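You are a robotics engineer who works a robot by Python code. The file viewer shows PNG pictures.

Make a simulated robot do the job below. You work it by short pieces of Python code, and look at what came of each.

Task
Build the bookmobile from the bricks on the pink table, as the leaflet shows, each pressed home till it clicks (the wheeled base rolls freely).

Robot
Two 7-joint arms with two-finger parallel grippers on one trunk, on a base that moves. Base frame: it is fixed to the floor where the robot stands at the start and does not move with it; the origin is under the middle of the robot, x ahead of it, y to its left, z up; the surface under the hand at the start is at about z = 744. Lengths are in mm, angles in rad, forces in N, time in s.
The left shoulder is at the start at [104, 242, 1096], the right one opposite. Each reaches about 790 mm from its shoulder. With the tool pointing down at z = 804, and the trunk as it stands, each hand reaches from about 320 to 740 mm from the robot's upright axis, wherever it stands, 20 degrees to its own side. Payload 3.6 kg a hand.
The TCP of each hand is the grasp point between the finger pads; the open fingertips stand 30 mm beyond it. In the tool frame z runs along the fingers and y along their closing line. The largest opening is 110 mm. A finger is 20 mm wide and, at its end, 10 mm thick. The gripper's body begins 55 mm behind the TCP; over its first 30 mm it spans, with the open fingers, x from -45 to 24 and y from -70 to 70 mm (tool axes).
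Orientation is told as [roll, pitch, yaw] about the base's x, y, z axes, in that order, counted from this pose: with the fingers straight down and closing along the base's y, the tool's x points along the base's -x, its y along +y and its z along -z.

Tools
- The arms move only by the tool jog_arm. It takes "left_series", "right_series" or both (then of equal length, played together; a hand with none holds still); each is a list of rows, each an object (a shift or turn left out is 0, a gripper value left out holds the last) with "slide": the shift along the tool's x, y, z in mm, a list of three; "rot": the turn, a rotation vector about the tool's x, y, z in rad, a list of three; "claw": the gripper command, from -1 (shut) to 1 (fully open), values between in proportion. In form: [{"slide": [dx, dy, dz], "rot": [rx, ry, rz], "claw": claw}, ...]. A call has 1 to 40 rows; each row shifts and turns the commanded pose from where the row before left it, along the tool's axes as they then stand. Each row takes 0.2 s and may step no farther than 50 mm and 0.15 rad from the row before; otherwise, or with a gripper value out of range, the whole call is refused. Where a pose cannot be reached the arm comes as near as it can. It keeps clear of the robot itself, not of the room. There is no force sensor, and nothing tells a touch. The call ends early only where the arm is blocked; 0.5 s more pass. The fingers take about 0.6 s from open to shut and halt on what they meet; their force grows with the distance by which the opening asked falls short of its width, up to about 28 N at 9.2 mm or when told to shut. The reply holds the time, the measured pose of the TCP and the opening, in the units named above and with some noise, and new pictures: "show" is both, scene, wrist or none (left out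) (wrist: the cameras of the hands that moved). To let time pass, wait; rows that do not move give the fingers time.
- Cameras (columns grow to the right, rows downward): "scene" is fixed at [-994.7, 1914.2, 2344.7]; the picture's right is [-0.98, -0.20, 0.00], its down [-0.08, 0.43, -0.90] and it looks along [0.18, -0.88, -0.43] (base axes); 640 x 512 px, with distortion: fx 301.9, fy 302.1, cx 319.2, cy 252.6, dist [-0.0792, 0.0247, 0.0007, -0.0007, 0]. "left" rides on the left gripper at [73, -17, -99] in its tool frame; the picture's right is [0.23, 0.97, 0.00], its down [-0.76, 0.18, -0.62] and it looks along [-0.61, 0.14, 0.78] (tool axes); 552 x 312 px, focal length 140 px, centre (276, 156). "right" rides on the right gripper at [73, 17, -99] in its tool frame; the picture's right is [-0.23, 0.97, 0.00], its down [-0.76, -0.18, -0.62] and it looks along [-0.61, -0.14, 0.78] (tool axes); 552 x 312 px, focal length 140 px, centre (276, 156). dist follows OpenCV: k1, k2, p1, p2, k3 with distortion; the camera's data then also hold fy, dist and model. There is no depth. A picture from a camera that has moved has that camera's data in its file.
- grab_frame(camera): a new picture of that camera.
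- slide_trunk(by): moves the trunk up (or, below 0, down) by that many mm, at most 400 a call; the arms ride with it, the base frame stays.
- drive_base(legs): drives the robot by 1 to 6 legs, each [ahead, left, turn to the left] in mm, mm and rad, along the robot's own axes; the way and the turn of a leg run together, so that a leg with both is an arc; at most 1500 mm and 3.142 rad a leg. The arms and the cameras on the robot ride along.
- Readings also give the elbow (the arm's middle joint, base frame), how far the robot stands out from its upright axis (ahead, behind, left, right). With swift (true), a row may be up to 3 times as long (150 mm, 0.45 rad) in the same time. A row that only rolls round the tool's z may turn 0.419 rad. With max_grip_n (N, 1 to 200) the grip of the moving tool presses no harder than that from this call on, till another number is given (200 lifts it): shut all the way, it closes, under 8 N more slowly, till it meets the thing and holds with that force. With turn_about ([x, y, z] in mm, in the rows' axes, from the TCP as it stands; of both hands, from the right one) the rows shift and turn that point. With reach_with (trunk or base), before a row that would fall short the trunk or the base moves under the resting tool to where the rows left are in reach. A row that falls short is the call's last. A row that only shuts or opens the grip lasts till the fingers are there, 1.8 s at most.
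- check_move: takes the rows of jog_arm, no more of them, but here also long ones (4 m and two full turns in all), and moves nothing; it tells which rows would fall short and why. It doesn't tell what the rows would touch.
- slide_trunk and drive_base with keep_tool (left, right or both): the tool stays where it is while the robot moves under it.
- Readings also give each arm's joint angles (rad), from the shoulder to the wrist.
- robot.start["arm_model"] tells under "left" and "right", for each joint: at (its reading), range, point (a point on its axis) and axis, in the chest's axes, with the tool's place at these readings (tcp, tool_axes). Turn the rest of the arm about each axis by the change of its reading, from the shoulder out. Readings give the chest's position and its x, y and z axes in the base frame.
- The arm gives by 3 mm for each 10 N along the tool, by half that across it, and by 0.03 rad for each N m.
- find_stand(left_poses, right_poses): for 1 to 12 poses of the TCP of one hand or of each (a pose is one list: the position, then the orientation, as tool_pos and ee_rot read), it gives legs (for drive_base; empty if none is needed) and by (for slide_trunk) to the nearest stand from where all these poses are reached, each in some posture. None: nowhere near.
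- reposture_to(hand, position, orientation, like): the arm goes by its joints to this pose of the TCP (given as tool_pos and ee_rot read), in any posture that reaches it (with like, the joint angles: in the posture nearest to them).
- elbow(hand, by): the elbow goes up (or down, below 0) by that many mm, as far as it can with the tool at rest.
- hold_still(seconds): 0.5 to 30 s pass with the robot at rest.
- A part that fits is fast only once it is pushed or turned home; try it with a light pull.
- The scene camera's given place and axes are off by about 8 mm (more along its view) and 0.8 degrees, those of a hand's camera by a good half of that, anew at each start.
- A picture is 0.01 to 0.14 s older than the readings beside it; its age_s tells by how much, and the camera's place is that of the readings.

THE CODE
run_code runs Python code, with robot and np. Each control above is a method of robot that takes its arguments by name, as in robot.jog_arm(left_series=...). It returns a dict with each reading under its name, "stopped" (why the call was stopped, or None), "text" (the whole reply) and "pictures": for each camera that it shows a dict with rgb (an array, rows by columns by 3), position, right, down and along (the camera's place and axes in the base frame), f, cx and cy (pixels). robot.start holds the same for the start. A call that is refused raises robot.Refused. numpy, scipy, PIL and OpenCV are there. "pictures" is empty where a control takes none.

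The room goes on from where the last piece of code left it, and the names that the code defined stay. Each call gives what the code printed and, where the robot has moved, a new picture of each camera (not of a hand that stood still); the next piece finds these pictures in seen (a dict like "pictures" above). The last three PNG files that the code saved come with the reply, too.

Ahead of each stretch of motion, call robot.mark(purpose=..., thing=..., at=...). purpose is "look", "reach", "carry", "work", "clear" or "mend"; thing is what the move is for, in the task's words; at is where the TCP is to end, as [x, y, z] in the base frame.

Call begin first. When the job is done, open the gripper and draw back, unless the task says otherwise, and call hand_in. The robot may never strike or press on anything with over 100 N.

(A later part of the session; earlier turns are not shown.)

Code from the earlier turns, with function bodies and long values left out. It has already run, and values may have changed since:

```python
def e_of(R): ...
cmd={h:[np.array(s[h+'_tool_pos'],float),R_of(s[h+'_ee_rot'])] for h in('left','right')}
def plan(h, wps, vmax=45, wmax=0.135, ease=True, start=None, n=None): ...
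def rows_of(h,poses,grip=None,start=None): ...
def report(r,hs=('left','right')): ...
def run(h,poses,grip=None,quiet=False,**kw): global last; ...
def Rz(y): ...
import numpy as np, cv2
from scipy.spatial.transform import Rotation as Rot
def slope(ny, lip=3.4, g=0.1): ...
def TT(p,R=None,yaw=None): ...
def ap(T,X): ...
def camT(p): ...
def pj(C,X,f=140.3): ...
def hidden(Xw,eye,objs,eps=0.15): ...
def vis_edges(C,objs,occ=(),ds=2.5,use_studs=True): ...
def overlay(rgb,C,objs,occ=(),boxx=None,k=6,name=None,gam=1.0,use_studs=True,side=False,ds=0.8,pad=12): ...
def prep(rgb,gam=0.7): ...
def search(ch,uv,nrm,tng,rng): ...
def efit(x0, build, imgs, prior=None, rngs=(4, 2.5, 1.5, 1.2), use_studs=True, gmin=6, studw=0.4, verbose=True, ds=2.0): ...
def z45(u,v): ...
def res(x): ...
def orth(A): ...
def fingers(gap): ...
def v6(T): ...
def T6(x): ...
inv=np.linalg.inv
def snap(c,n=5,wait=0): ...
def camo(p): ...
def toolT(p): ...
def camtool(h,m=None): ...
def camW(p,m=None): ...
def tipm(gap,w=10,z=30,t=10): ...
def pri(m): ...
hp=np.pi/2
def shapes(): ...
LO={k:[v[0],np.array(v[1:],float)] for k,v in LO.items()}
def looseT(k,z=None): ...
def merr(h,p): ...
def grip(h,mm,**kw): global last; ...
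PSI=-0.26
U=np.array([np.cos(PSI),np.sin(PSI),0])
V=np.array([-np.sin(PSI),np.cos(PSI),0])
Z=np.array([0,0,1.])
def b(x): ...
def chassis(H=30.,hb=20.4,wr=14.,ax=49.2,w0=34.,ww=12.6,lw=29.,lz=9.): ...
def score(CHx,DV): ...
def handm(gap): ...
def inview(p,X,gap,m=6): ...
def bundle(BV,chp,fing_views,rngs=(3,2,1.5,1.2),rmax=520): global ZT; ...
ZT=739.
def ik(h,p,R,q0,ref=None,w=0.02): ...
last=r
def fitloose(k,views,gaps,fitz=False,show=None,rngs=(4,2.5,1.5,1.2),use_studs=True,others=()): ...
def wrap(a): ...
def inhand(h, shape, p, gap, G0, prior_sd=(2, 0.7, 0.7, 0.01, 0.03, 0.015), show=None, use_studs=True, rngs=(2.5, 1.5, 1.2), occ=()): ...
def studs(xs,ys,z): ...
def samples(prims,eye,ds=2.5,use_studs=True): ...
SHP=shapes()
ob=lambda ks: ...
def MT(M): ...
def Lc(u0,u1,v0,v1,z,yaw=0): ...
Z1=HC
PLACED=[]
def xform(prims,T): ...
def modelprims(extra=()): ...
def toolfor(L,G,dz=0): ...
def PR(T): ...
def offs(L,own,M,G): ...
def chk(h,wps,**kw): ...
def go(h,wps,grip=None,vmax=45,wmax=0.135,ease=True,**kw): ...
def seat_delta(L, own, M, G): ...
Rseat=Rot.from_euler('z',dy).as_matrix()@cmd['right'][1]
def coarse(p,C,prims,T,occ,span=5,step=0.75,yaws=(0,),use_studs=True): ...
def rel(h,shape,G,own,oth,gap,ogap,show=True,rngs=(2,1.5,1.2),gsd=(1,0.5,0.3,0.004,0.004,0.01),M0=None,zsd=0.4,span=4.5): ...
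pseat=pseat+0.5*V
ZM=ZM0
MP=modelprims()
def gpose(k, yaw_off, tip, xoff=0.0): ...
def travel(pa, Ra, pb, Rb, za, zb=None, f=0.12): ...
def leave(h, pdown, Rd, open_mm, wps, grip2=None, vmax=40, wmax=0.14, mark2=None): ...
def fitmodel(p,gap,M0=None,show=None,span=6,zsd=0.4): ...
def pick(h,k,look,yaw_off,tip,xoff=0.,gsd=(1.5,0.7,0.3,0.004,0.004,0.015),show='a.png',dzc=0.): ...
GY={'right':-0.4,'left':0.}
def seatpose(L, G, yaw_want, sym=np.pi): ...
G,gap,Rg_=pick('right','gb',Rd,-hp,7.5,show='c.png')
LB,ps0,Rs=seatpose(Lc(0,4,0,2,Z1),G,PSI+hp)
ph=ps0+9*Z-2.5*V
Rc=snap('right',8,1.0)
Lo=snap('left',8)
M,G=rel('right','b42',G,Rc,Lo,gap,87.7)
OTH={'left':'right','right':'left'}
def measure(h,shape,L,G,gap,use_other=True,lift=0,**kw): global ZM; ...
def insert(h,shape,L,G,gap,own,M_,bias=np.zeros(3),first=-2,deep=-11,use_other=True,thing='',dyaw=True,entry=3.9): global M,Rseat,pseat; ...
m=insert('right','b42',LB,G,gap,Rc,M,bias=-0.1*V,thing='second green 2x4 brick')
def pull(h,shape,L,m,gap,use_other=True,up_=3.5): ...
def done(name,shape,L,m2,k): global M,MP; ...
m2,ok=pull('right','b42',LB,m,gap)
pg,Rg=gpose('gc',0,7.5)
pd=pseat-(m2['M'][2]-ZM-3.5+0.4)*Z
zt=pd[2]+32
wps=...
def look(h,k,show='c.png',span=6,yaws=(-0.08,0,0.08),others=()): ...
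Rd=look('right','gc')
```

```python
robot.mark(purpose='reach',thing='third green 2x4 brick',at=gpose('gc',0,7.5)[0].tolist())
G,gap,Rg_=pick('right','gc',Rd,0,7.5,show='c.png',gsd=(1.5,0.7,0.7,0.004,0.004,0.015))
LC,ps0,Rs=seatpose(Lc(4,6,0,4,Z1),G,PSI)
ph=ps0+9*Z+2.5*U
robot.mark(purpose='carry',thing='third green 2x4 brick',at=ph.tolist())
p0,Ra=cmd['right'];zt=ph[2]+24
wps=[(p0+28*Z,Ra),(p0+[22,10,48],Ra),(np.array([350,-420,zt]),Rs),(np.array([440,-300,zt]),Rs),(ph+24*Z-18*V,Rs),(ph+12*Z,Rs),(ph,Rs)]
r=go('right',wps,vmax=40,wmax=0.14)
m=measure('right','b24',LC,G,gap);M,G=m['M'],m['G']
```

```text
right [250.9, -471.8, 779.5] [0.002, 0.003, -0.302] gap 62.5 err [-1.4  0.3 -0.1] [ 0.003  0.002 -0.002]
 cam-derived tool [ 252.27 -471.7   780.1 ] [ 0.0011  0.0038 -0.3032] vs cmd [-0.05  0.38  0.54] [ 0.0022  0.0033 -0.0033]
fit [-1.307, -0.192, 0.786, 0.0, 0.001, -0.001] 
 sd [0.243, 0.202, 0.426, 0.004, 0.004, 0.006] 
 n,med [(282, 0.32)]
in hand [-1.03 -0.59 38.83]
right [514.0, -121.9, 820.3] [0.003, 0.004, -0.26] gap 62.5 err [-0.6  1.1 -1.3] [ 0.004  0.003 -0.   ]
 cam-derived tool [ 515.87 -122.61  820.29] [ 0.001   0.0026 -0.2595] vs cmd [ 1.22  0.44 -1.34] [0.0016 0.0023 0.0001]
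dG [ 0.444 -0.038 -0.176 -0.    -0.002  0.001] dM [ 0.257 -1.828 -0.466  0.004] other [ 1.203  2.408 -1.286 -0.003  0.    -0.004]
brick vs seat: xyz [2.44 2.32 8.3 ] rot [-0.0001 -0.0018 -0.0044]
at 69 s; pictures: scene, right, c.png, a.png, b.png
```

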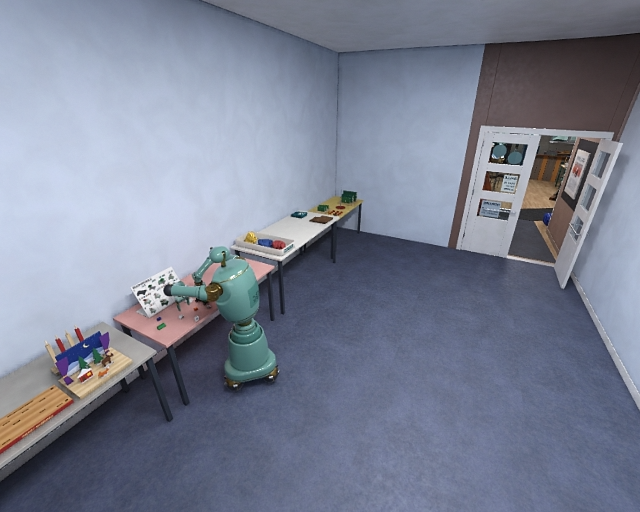

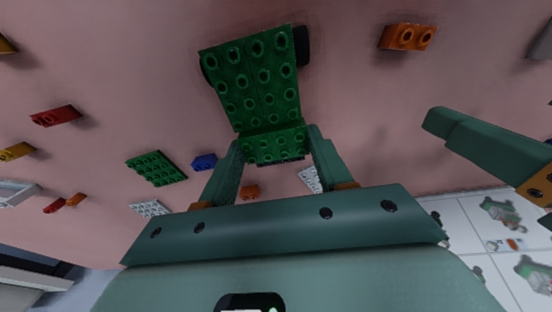

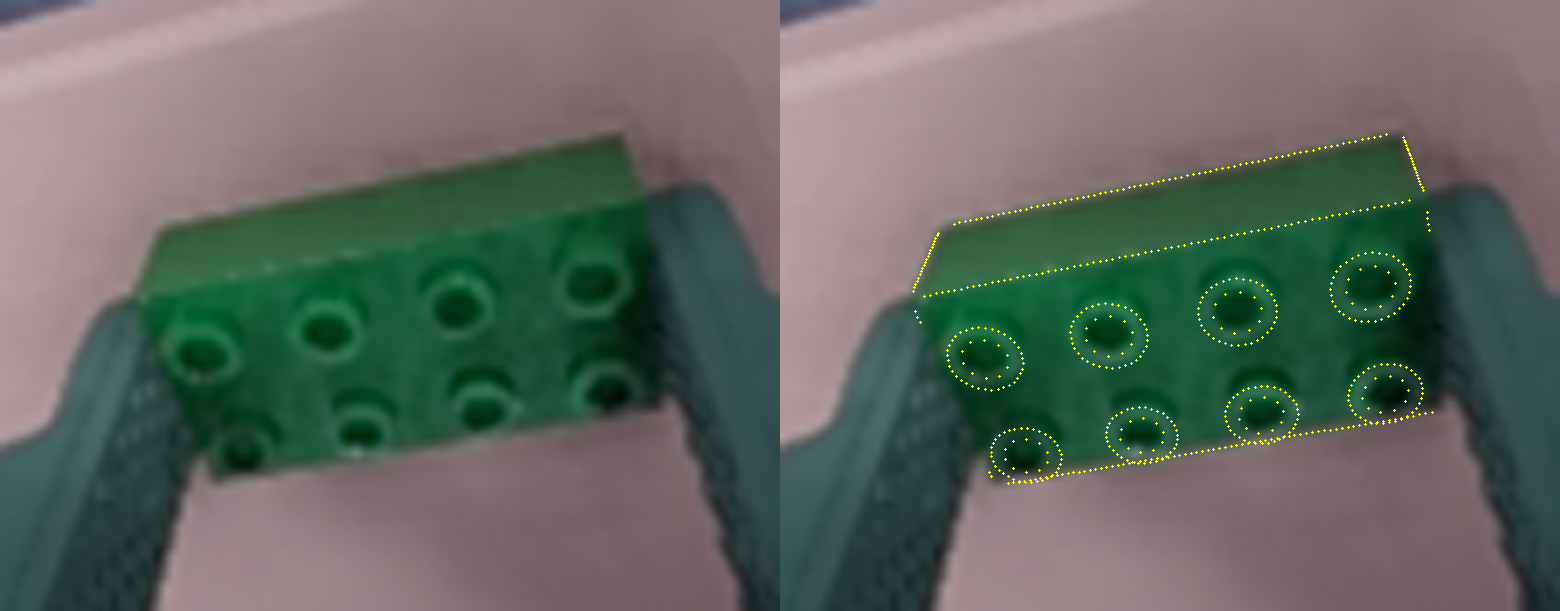

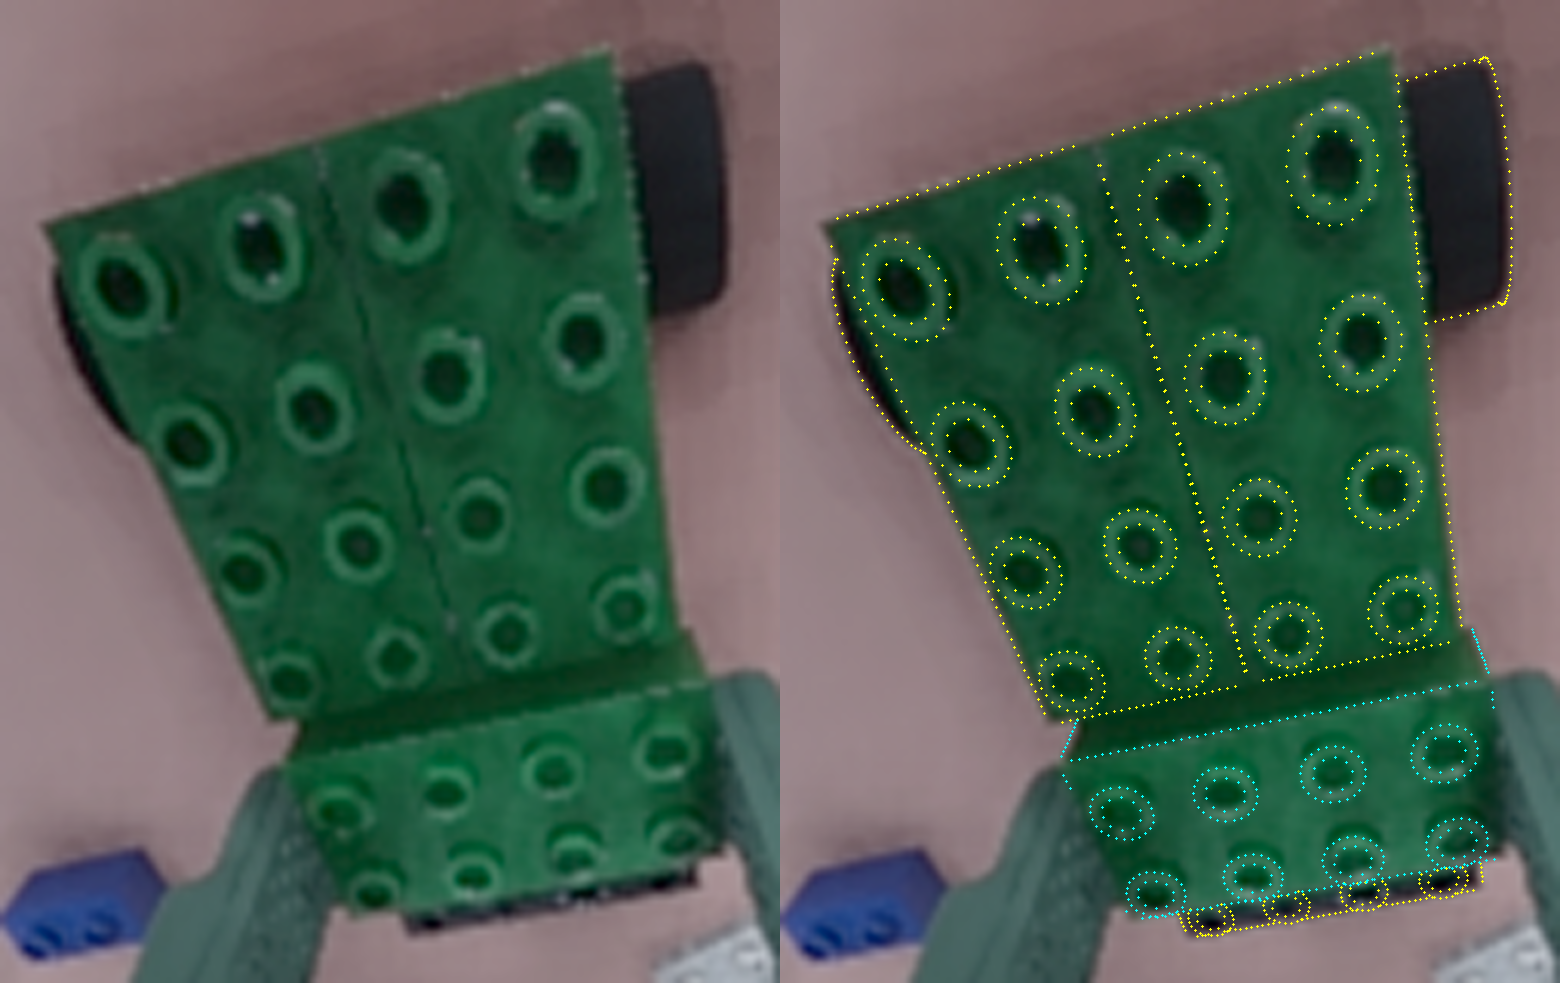

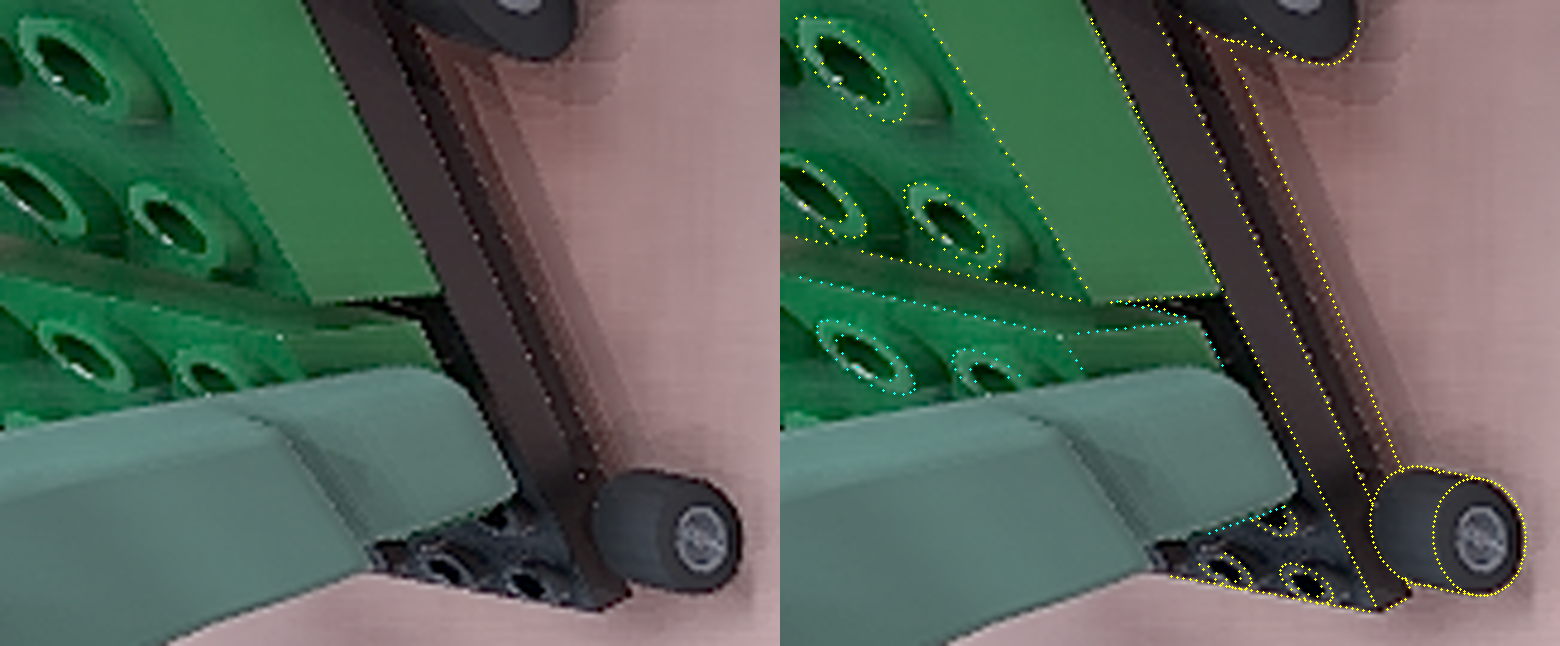

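```python
m=insert('right','b24',LC,G,gap,m['own'],M,bias=0.1*U,thing='third green 2x4 brick')
if m['v'][2]<0.8: m2,ok=pull('right','b24',LC,m,gap,up_=4)
```

```text
cam-derived tool [ 510.88 -124.17  815.32] [ 0.0017  0.0007 -0.2564] vs cmd [-0.92  0.53  3.98] [ 0.0019  0.0002 -0.0011]
dG [-0.099  0.1   -0.254  0.001 -0.01   0.001] dM [-2.256  0.316 -0.141 -0.001] other [ 1.071  2.87  -0.677 -0.003 -0.    -0.004]
brick vs seat: xyz [ 0.53 -0.06  3.26] rot [-0.0008 -0.0142 -0.0016]
force 13.3
 cam-derived tool [ 511.98 -124.35  812.05] [ 0.0022  0.0002 -0.2581] vs cmd [0.18 0.35 9.71] [ 0.0022 -0.0003 -0.0029]
dG [-0.134  0.038 -0.3    0.002 -0.005 -0.   ] dM [ 1.068 -0.199 -0.111 -0.001] other [ 0.621  1.281 -0.441 -0.002 -0.    -0.005]
brick vs seat: xyz [0.75 0.02 0.25] rot [-0.0026 -0.0201 -0.0014]
force 32.4
 cam-derived tool [ 511.33 -124.74  817.27] [ 0.0034  0.0009 -0.2584] vs cmd [-0.47 -0.04 -0.06] [ 0.0035  0.0001 -0.0032]
dG [ 0.044  0.014 -0.095  0.002 -0.005 -0.   ] dM [-0.644 -0.34   1.099 -0.001] other [-0.217  1.086 -0.344 -0.004 -0.002 -0.005]
brick vs seat: xyz [0.72 0.03 0.37] rot [-0.0036 -0.0243 -0.0003]
pull: model lifted by 5.1 holds
at 72 s; pictures: scene, right, a.png, b.png
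```

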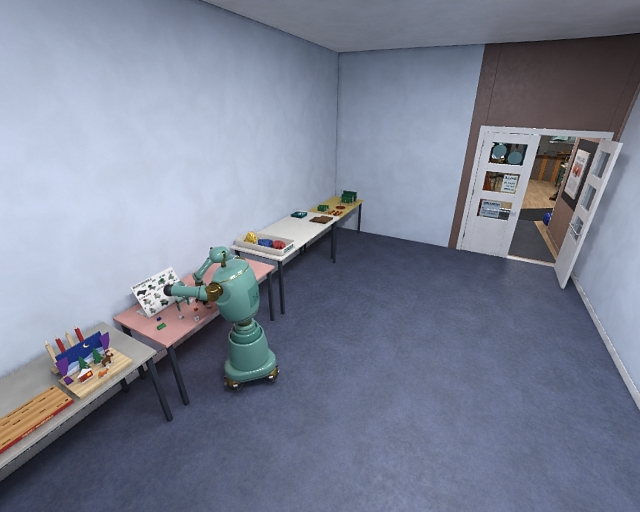

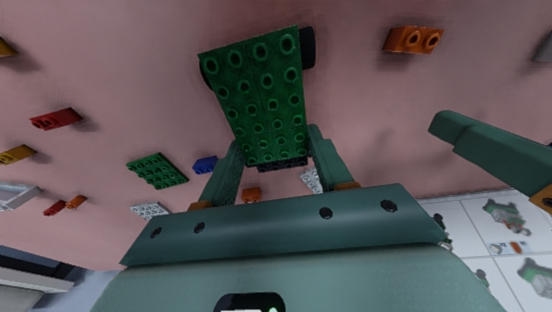

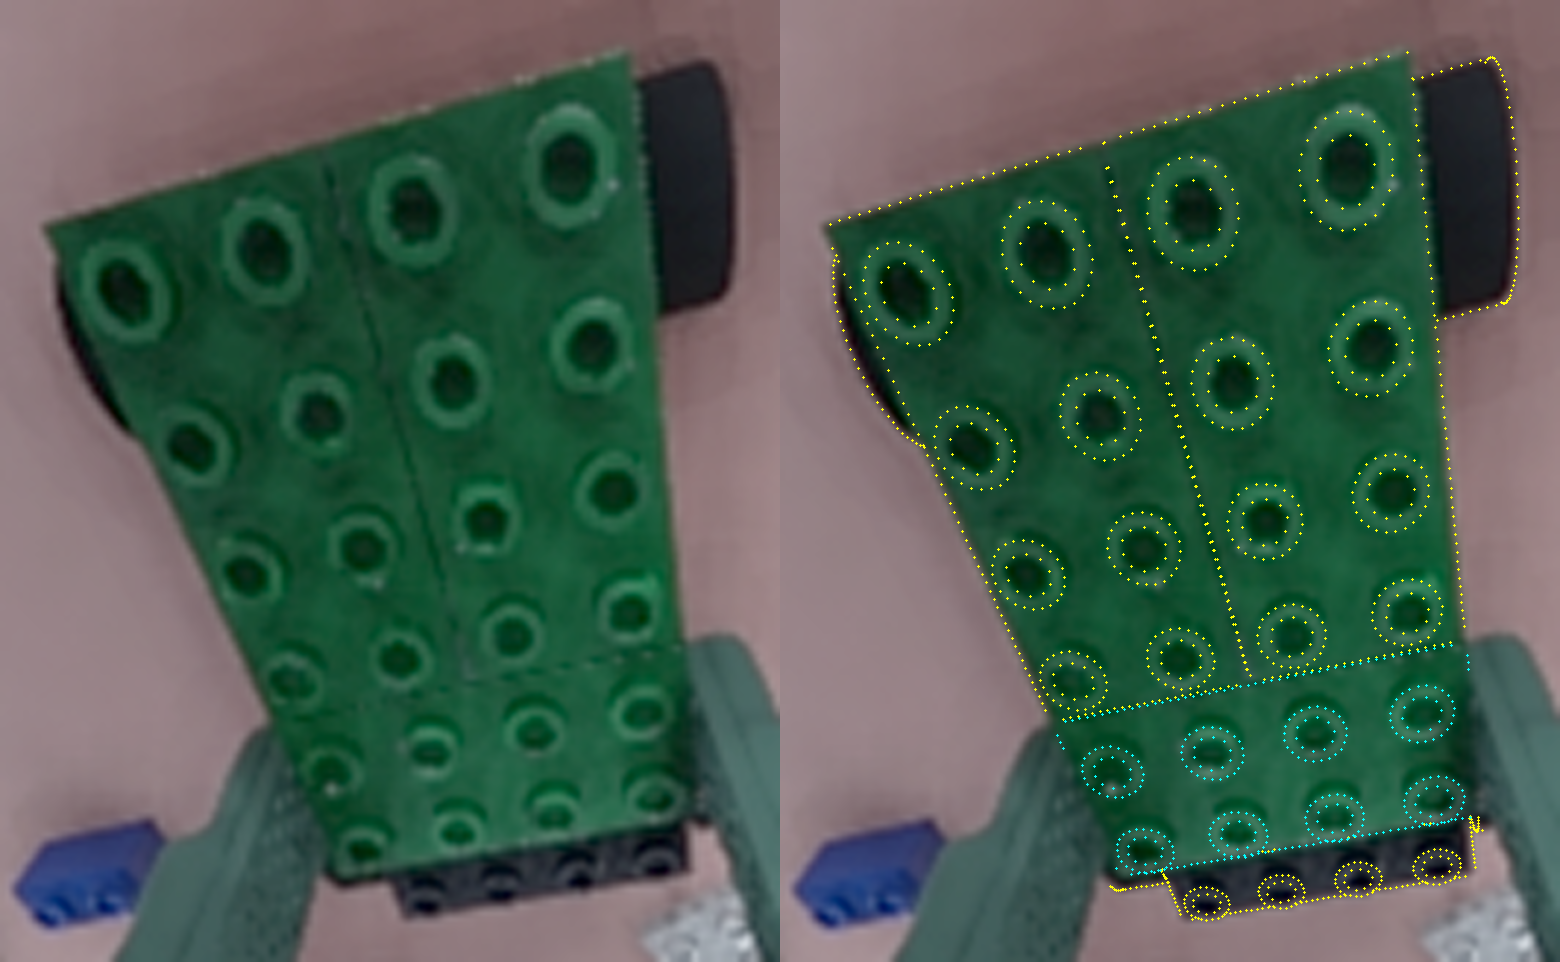

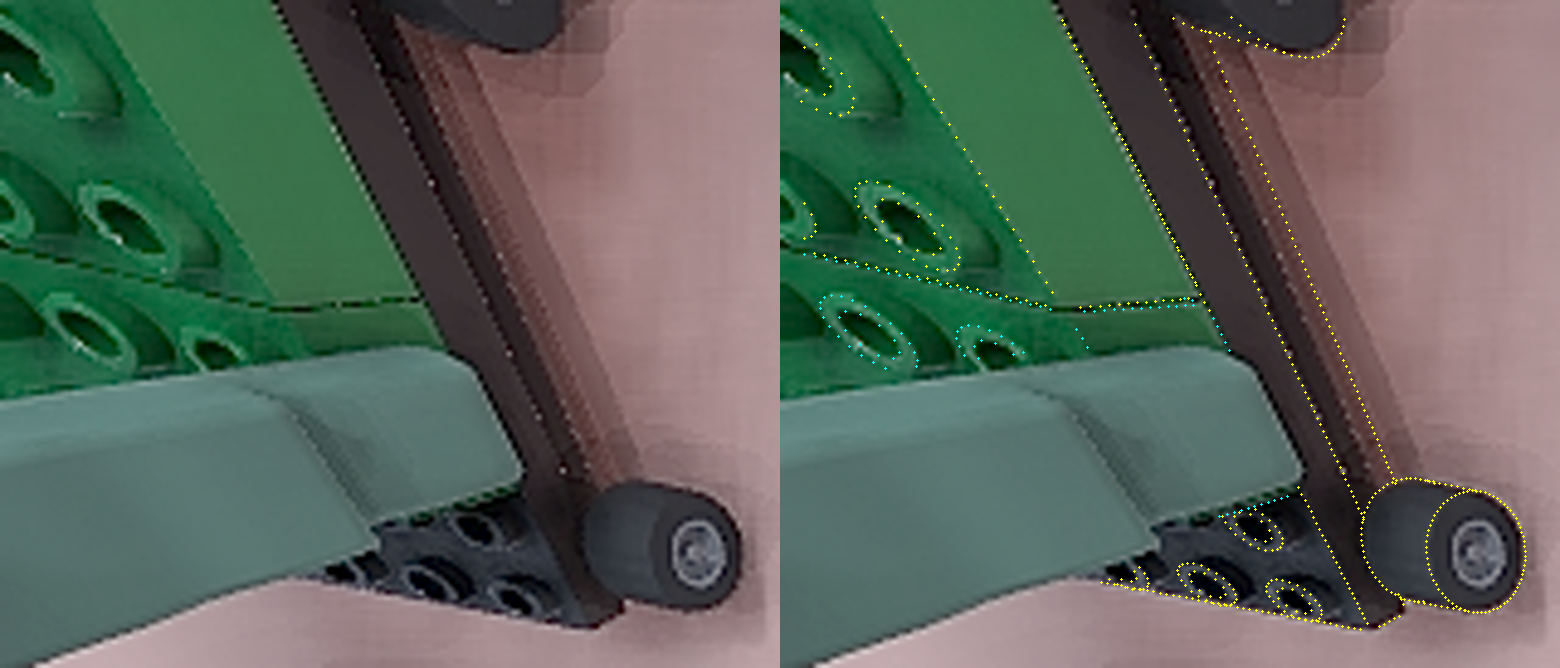

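```python
done('C','b24',LC,m2,'gc')
def run2(pl,pr,gl=None,gr=None):
    global last
    n=max(len(pl),len(pr));pl=list(pl)+[pl[-1]]*(n-len(pl));pr=list(pr)+[pr[-1]]*(n-len(pr))
    kw=dict(left_series=rows_of('left',pl,gl),right_series=rows_of('right',pr,gr))
    t=robot.check_move(**kw)['text'];assert 'every row is in reach' in t and 'short' not in t,t
    r=robot.jog_arm(**kw);last=r
    cmd['left']=[pl[-1][0].copy(),pl[-1][1].copy()];cmd['right']=[pr[-1][0].copy(),pr[-1][1].copy()];report(r);return r
def setdown(h,m2,open_mm,thing,up_=4):
    pd=pseat+(up_-np.clip(m2['M'][2]-ZM,up_-1,up_+1)-0.5)*Z
    robot.mark(purpose='clear',thing=thing,at=pd.tolist())
    run(h,[(pd,Rseat)]*3,{1:open_mm},quiet=True);return pd
def Mp(a,b,z): return np.r_[M[:2],ZT]+a*U+b*V+z*Z
pd=setdown('right',m2,78,'third green 2x4 brick')
obsR=Mp(15,-200,80)
pr=plan('right',travel(pd,Rseat,obsR,Rz(PSI),pd[2]+30,obsR[2]+12),vmax=38)
pg,Rg=gpose('gs',-np.pi,7,-2);print(pg,e_of(Rg))
pl=plan('left',[(pg+[-5,-16,40],Rg),(pg+25*Z,Rg)],vmax=38)
robot.mark(purpose='reach',thing='green slope brick',at=pg.tolist())
r=run2(pl,pr,gl=82)
Ld=look('left','gs')
Ro=snap('right',8);fitmodel(Ro,78,show='b.png');
```

```text
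[641.0352 293.6464 779.0598] [ 0.      0.     -0.3041]
left [641.4, 295.2, 805.2] [-0.003, -0.001, -0.303] gap 81.5 err [0.4 1.6 1.1] [-0.003 -0.     0.001]
right [457.2, -316.9, 820.4] [-0.002, 0.005, -0.258] gap 77.6 err [-1.8  1.4 -1.7] [-0.001  0.005  0.002]
 cam-derived tool [641.45 294.5  804.8 ] [-0.0046 -0.0025 -0.3021] vs cmd [0.41 0.85 0.74] [-0.0051 -0.001   0.002 ]
fit [641.898, 291.873, 2.836, 742.06] 
 sd [0.114, 0.183, 0.006, 0.01] 
 n,med [(242, 0.21)]
model [ 494.807 -119.254  740.689   -0.26 ]
at 75 s; pictures: scene, right, left, c.png, b.png
```

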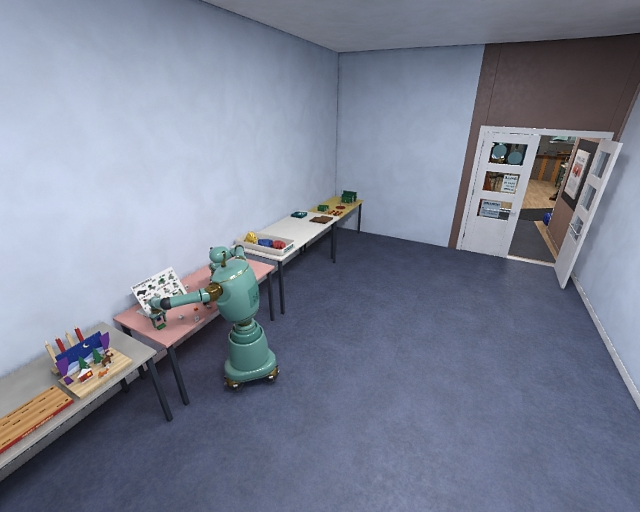

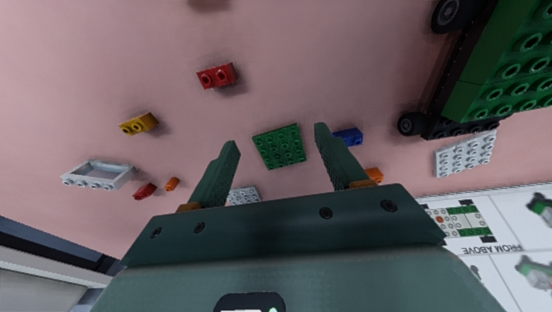

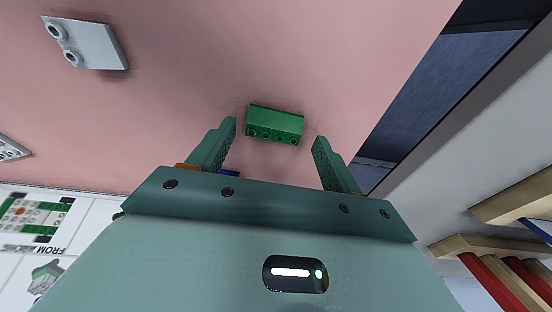

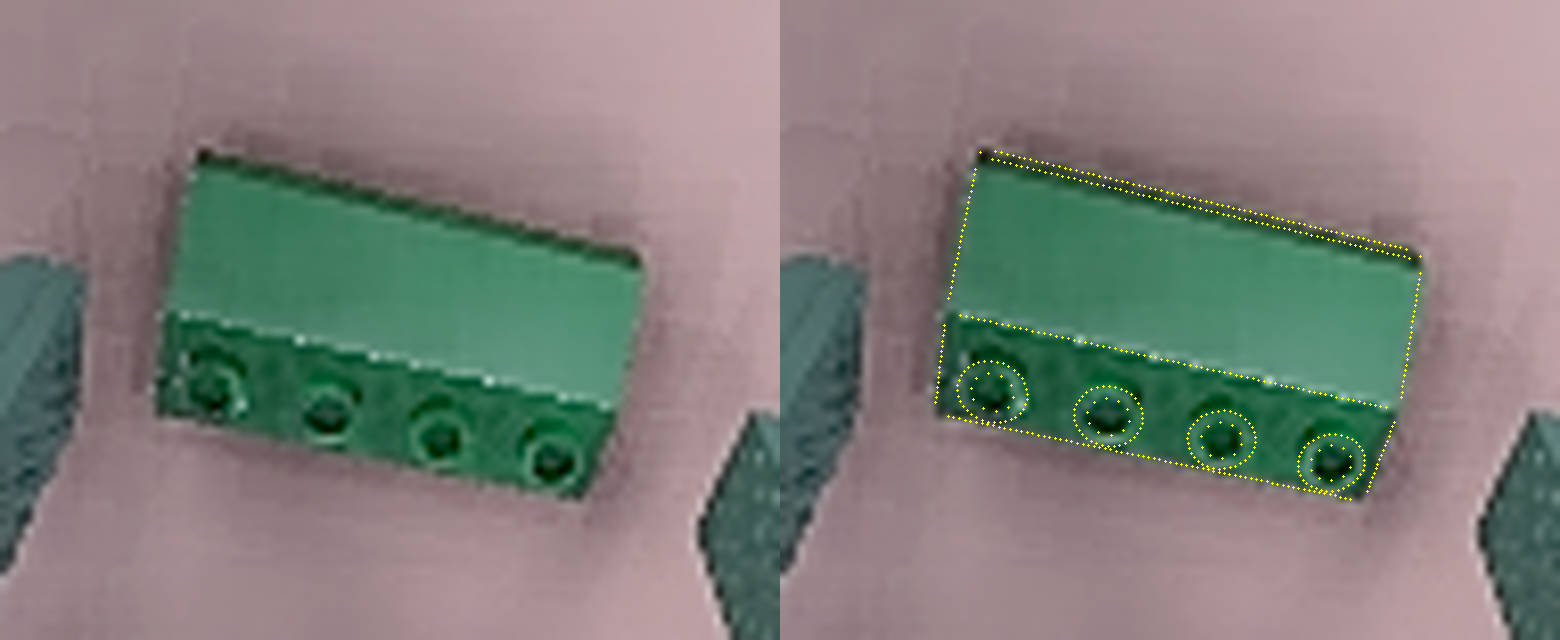

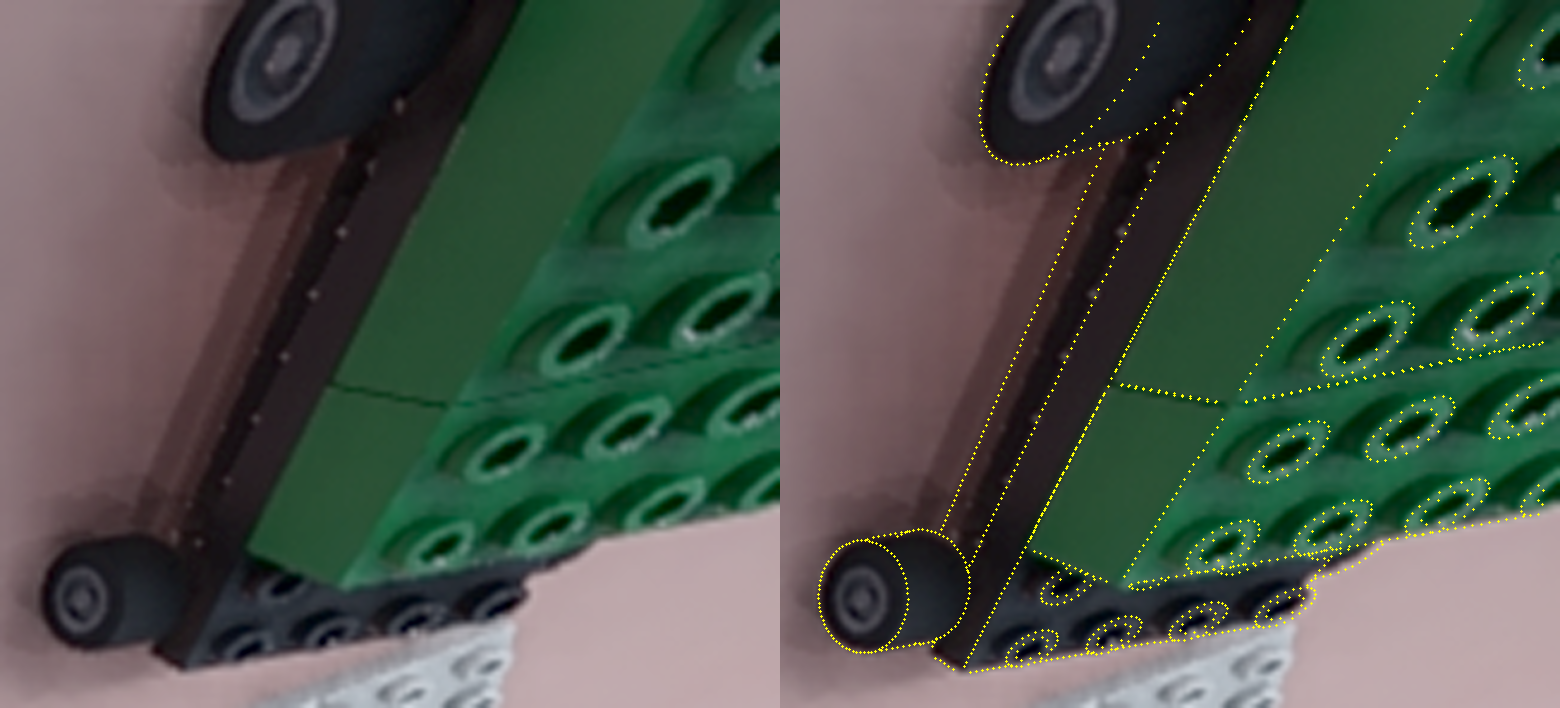

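```python
SHP['s4']=slope(4,lip=5.8);SHP['s2']=slope(2,lip=5.8)
fitloose('gs',[Ld],[81.5],rngs=(2,1.5,1.2))
robot.mark(purpose='reach',thing='green slope brick',at=gpose('gs',-np.pi,7,-2)[0].tolist())
G,gap,Lg_=pick('left','gs',Ld,-np.pi,7,-2,show='c.png',gsd=(1.5,0.7,0.5,0.004,0.004,0.015))
M[:2]=[495.0,-121.0]
LS,ps0,Rs=seatpose(Lc(6,8,0,4,Z1),G,PSI-np.pi,sym=2*np.pi)
ph=ps0+9*Z+3*U
def arch(pa,ya,pb,yb,za,zb=None,via=None,t0=0.0):
    # like travel, with the heading given as a number, so that the way round is chosen
    zb=za if zb is None else zb;D=np.linalg.norm((pb-pa)[:2]);f=min(0.12,18/max(D,1))
    def P(t,z):
        xy=pa[:2]*(1-t)+pb[:2]*t
        if via is not None: xy=xy+4*t*(1-t)*np.array(via[:2])
        return (np.r_[xy,z],Rz(ya+(yb-ya)*np.clip((t-t0)/(1-t0),0,1)))
    ts=np.linspace(f,1-f,7)
    return [P(0,max(za-12,pa[2]))]+[P(t,za+(zb-za)*(t-f)/(1-2*f)) for t in ts]+[P(1,max(zb-12,pb[2])),P(1,pb[2])]
def yawof(h): return e_of(cmd[h][1])[2]
def near(y,ref): return ref+wrap(y-ref)
robot.mark(purpose='carry',thing='green slope brick',at=ph.tolist())
r=go('left',arch(cmd['left'][0],yawof('left'),ph,near(e_of(Rs)[2],PSI-np.pi),ph[2]+8,ph[2]+24),vmax=40,wmax=0.14)
m=measure('left','s4',LS,G,gap);M,G=m['M'],m['G']
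```

```text
fit [642.11, 291.803, 2.836, 742.06] 
 sd [0.108, 0.182, 0.005, 0.01] 
 n,med [(243, 0.21)]
left [643.3, 292.0, 778.9] [-0.005, 0.003, -0.312] gap 62.1 err [-0.4  1.4 -0.2] [-0.004  0.004 -0.006]
 cam-derived tool [643.94 291.97 779.26] [-0.0023  0.     -0.3092] vs cmd [0.24 1.41 0.2 ] [-0.0022  0.0007 -0.0033]
fit [-0.026, 0.085, -0.024, 0.0, 0.001, -0.004] 
 sd [0.21, 0.252, 0.366, 0.004, 0.004, 0.005] 
 n,med [(224, 0.22)]
in hand [ 1.83  0.08 37.18]
left [541.9, -133.4, 819.4] [0.0, 0.003, 2.877] gap 62.1 err [-0.7  0.1 -0.6] [-0.001 -0.003 -0.003]
 cam-derived tool [ 543.69 -133.21  819.52] [0.0017 0.0015 2.8783] vs cmd [ 1.12  0.34 -0.46] [-0.002  -0.001  -0.0019]
dG [ 0.232  0.074 -0.371  0.     0.002  0.003] dM [ 0.209  0.392 -0.075  0.004] other [ 0.228 -1.331  1.158 -0.001 -0.002  0.006]
brick vs seat: xyz [ 4.22 -0.24  8.99] rot [-0.0034 -0.0041 -0.0083]
at 83 s; pictures: scene, left, c.png, a.png, b.png
```

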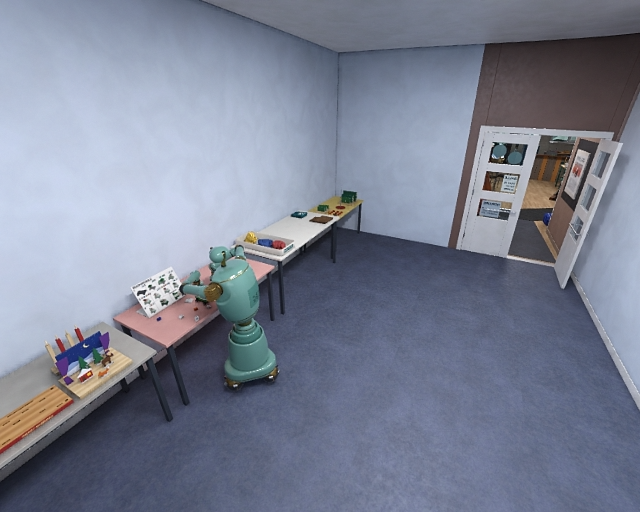

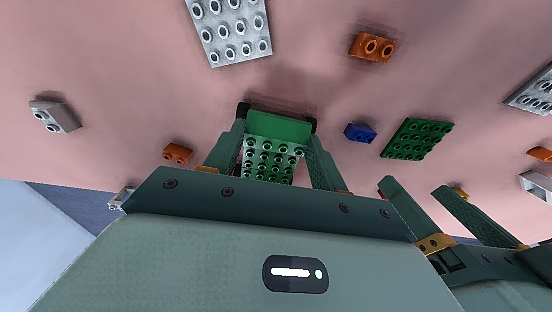

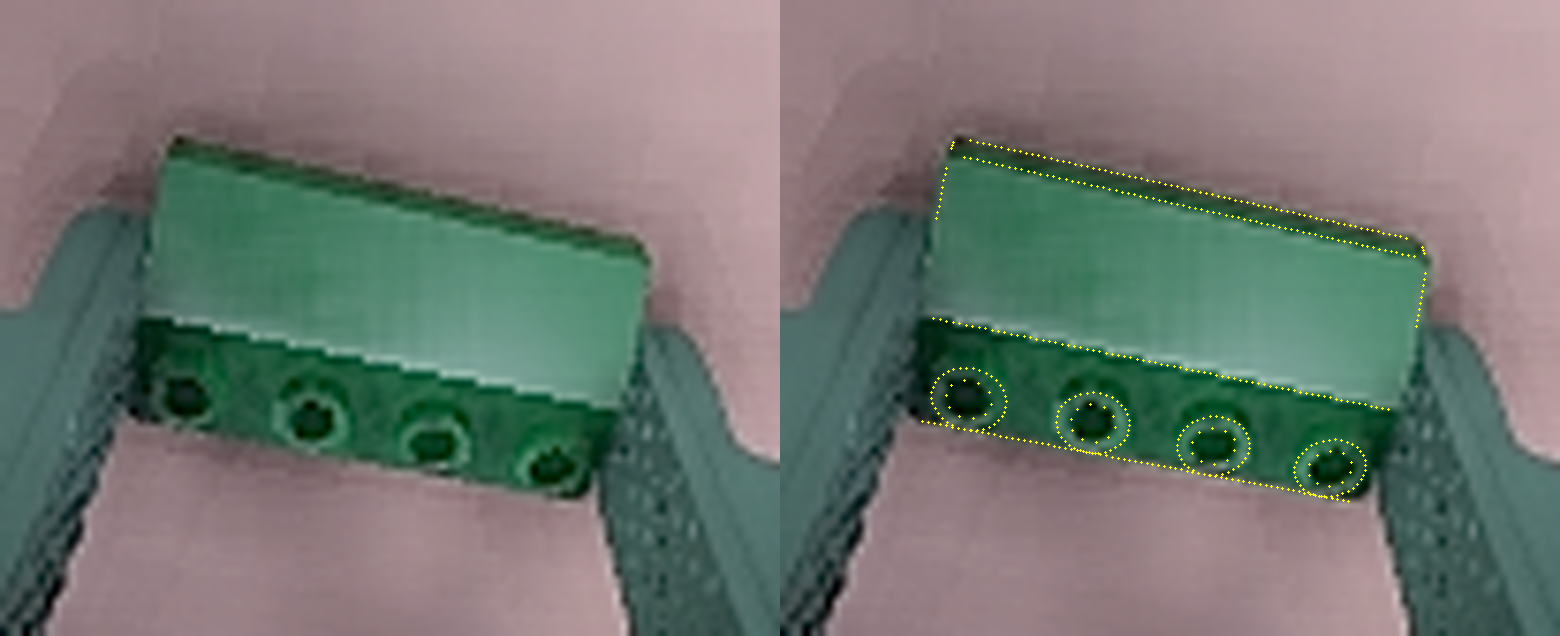

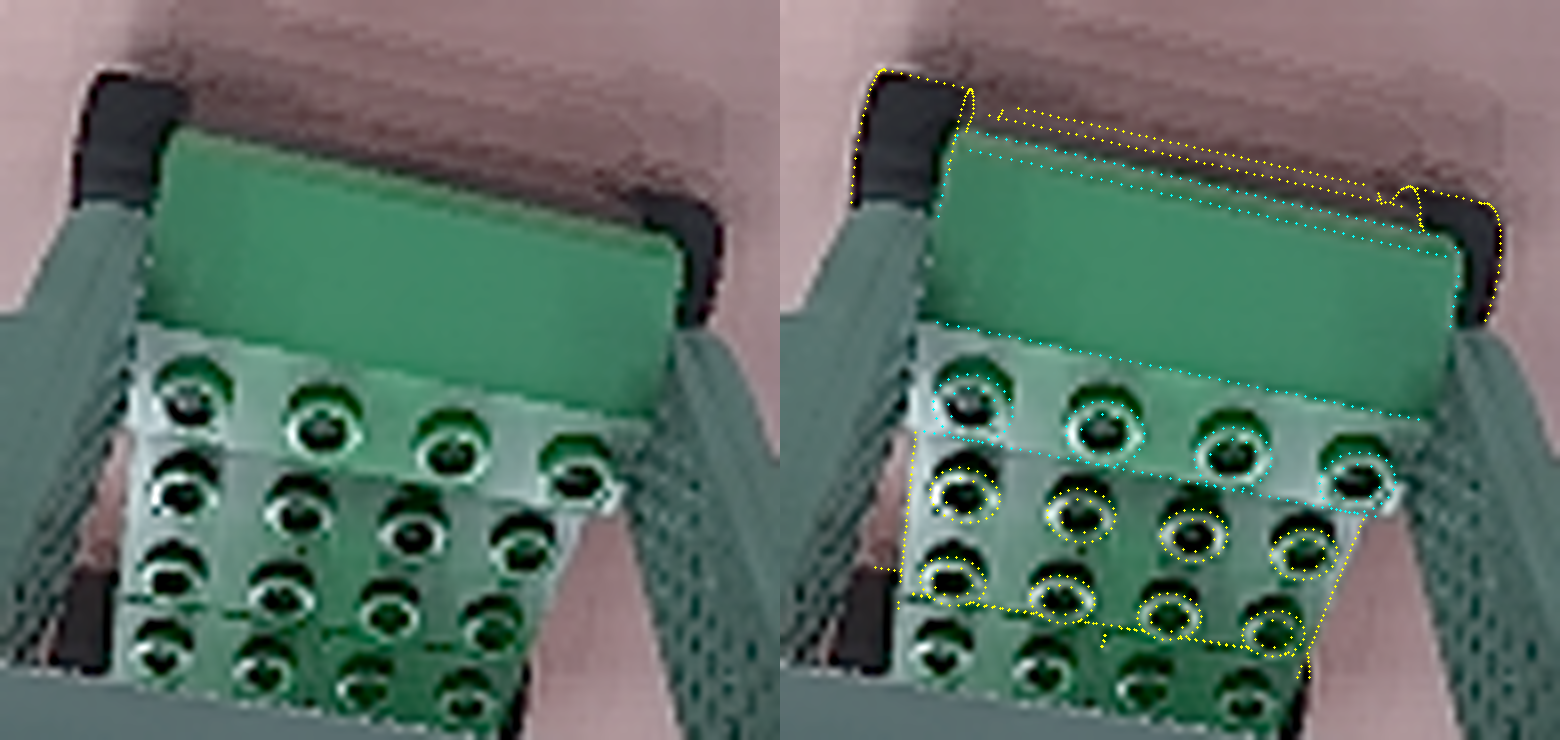

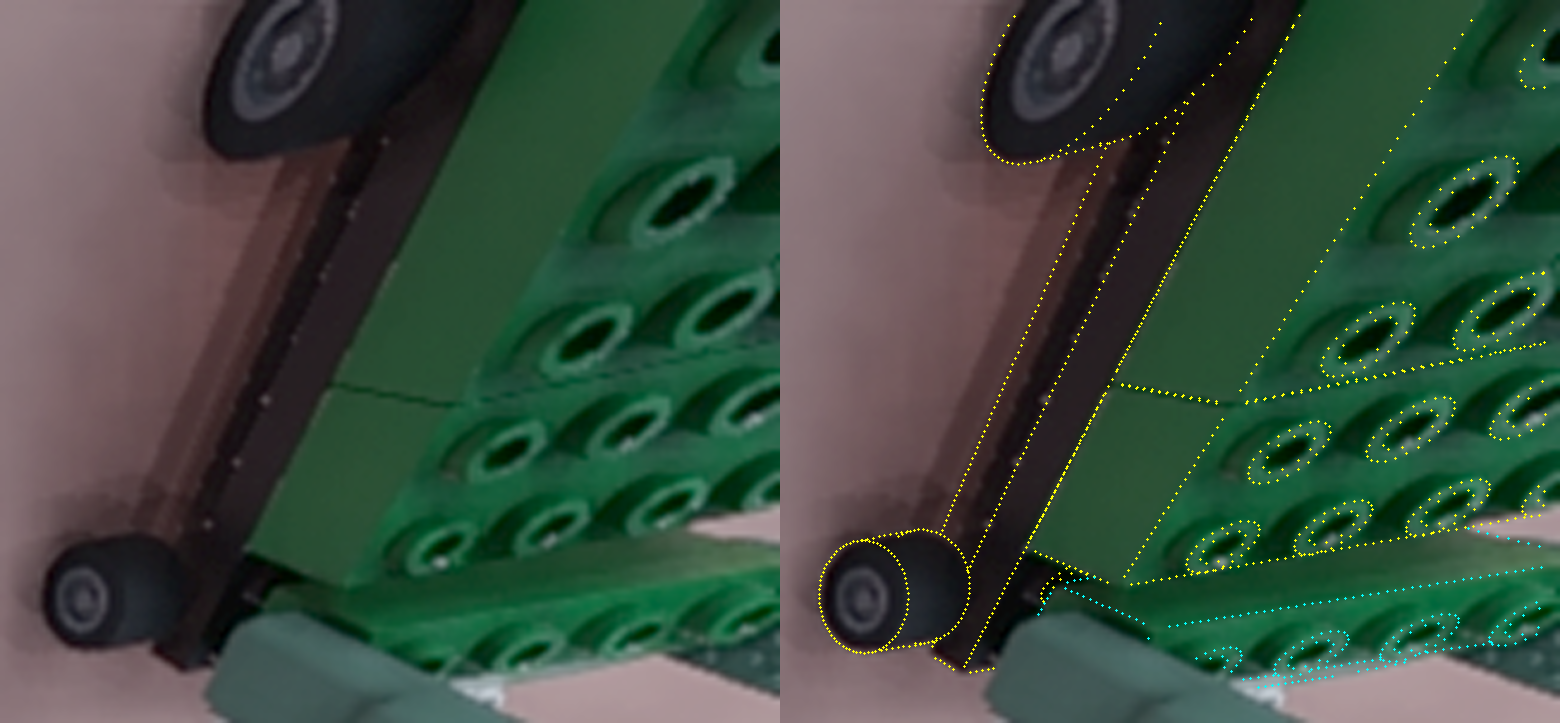

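```python
GS=(1.,.3,1.5,.006,.01,.005)
def insert(h,shape,L,G,gap,own,M_,bias=np.zeros(3),first=-2,deep=-12,use_other=True,thing='',dyaw=True,entry=3.9):
    global M,pseat,Rseat
    d,dy=seat_delta(L,own,M_,G);dy=dy if dyaw else 0
    pseat=cmd[h][0]+d+bias;Rseat=Rot.from_euler('z',dy).as_matrix()@cmd[h][1];z0=-d[2]
    robot.mark(purpose='work',thing=thing,at=pseat.tolist())
    zs=[max(min(z0-1,8),6.5),6,3.5,1]+([first] if first<1 else [])
    run(h,[(pseat+z*Z,Rseat) for z in zs],quiet=True)
    M=M_.copy()
    m=measure(h,shape,L,G,gap,use_other,gsd=GS,rngs=(3,2,1.5,1.2),show=True)
    print('force',round(m['force'],1));M=m['M'];m['G0']=G
    if m['v'][2]>entry or np.abs(m['v'][:2]).max()>1.2: print('NOT ENTERED');m['v'][2]=max(m['v'][2],1);return m
    return press(h,shape,L,G,gap,deep,use_other)
def press(h,shape,L,G,gap,deep,use_other=True):
    global M
    z0=(cmd[h][0]-pseat)[2]
    zs=np.linspace(z0,deep,int(np.ceil((z0-deep)/3))+1)[1:]
    run(h,[(pseat+z*Z,Rseat) for z in zs],quiet=True)
    m=measure(h,shape,L,G,gap,use_other,gsd=GS,rngs=(3,2,1.5,1.2),show=True)
    print('force',round(m['force'],1));M=m['M'];m['G0']=G;return m
def pull(h,shape,L,m,gap,use_other=True,up_=4):
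    z0=(cmd[h][0]-pseat)[2]
    run(h,[(pseat+z*Z,Rseat) for z in(z0*0.5,0.5,up_)],quiet=True)
    m2=measure(h,shape,L,m['G0'],gap,use_other,lift=up_,gsd=GS,rngs=(4,3,2,1.5,1.2),zsd=3,show=True)
    ok=m2['v'][2]<1.0 and m2['M'][2]-ZM>1.3
    print('pull: model lifted by',round(m2['M'][2]-ZM,2),'holds' if ok else 'CHECK');return m2,ok
m=insert('left','s4',LS,G,gap,m['own'],M,bias=0.1*U,thing='green slope brick')
if m['v'][2]<0.8: m2,ok=pull('left','s4',LS,m,gap)
```

```text
cam-derived tool [ 539.11 -131.56  815.47] [0.0014 0.0008 2.8889] vs cmd [0.47 0.73 6.48] [-0.0015 -0.0004  0.0005]
dG [-0.236  0.044  0.365 -0.002  0.014 -0.002] dM [-2.099  0.717 -0.007  0.001] other [-1.999 -1.02   1.61  -0.001 -0.002  0.004]
brick vs seat: xyz [ 1.43 -0.02  4.5 ] rot [-0.0047 -0.017   0.0033]
force 21.6
NOT ENTERED
at 85 s; pictures: scene, left, a.png, b.png
```

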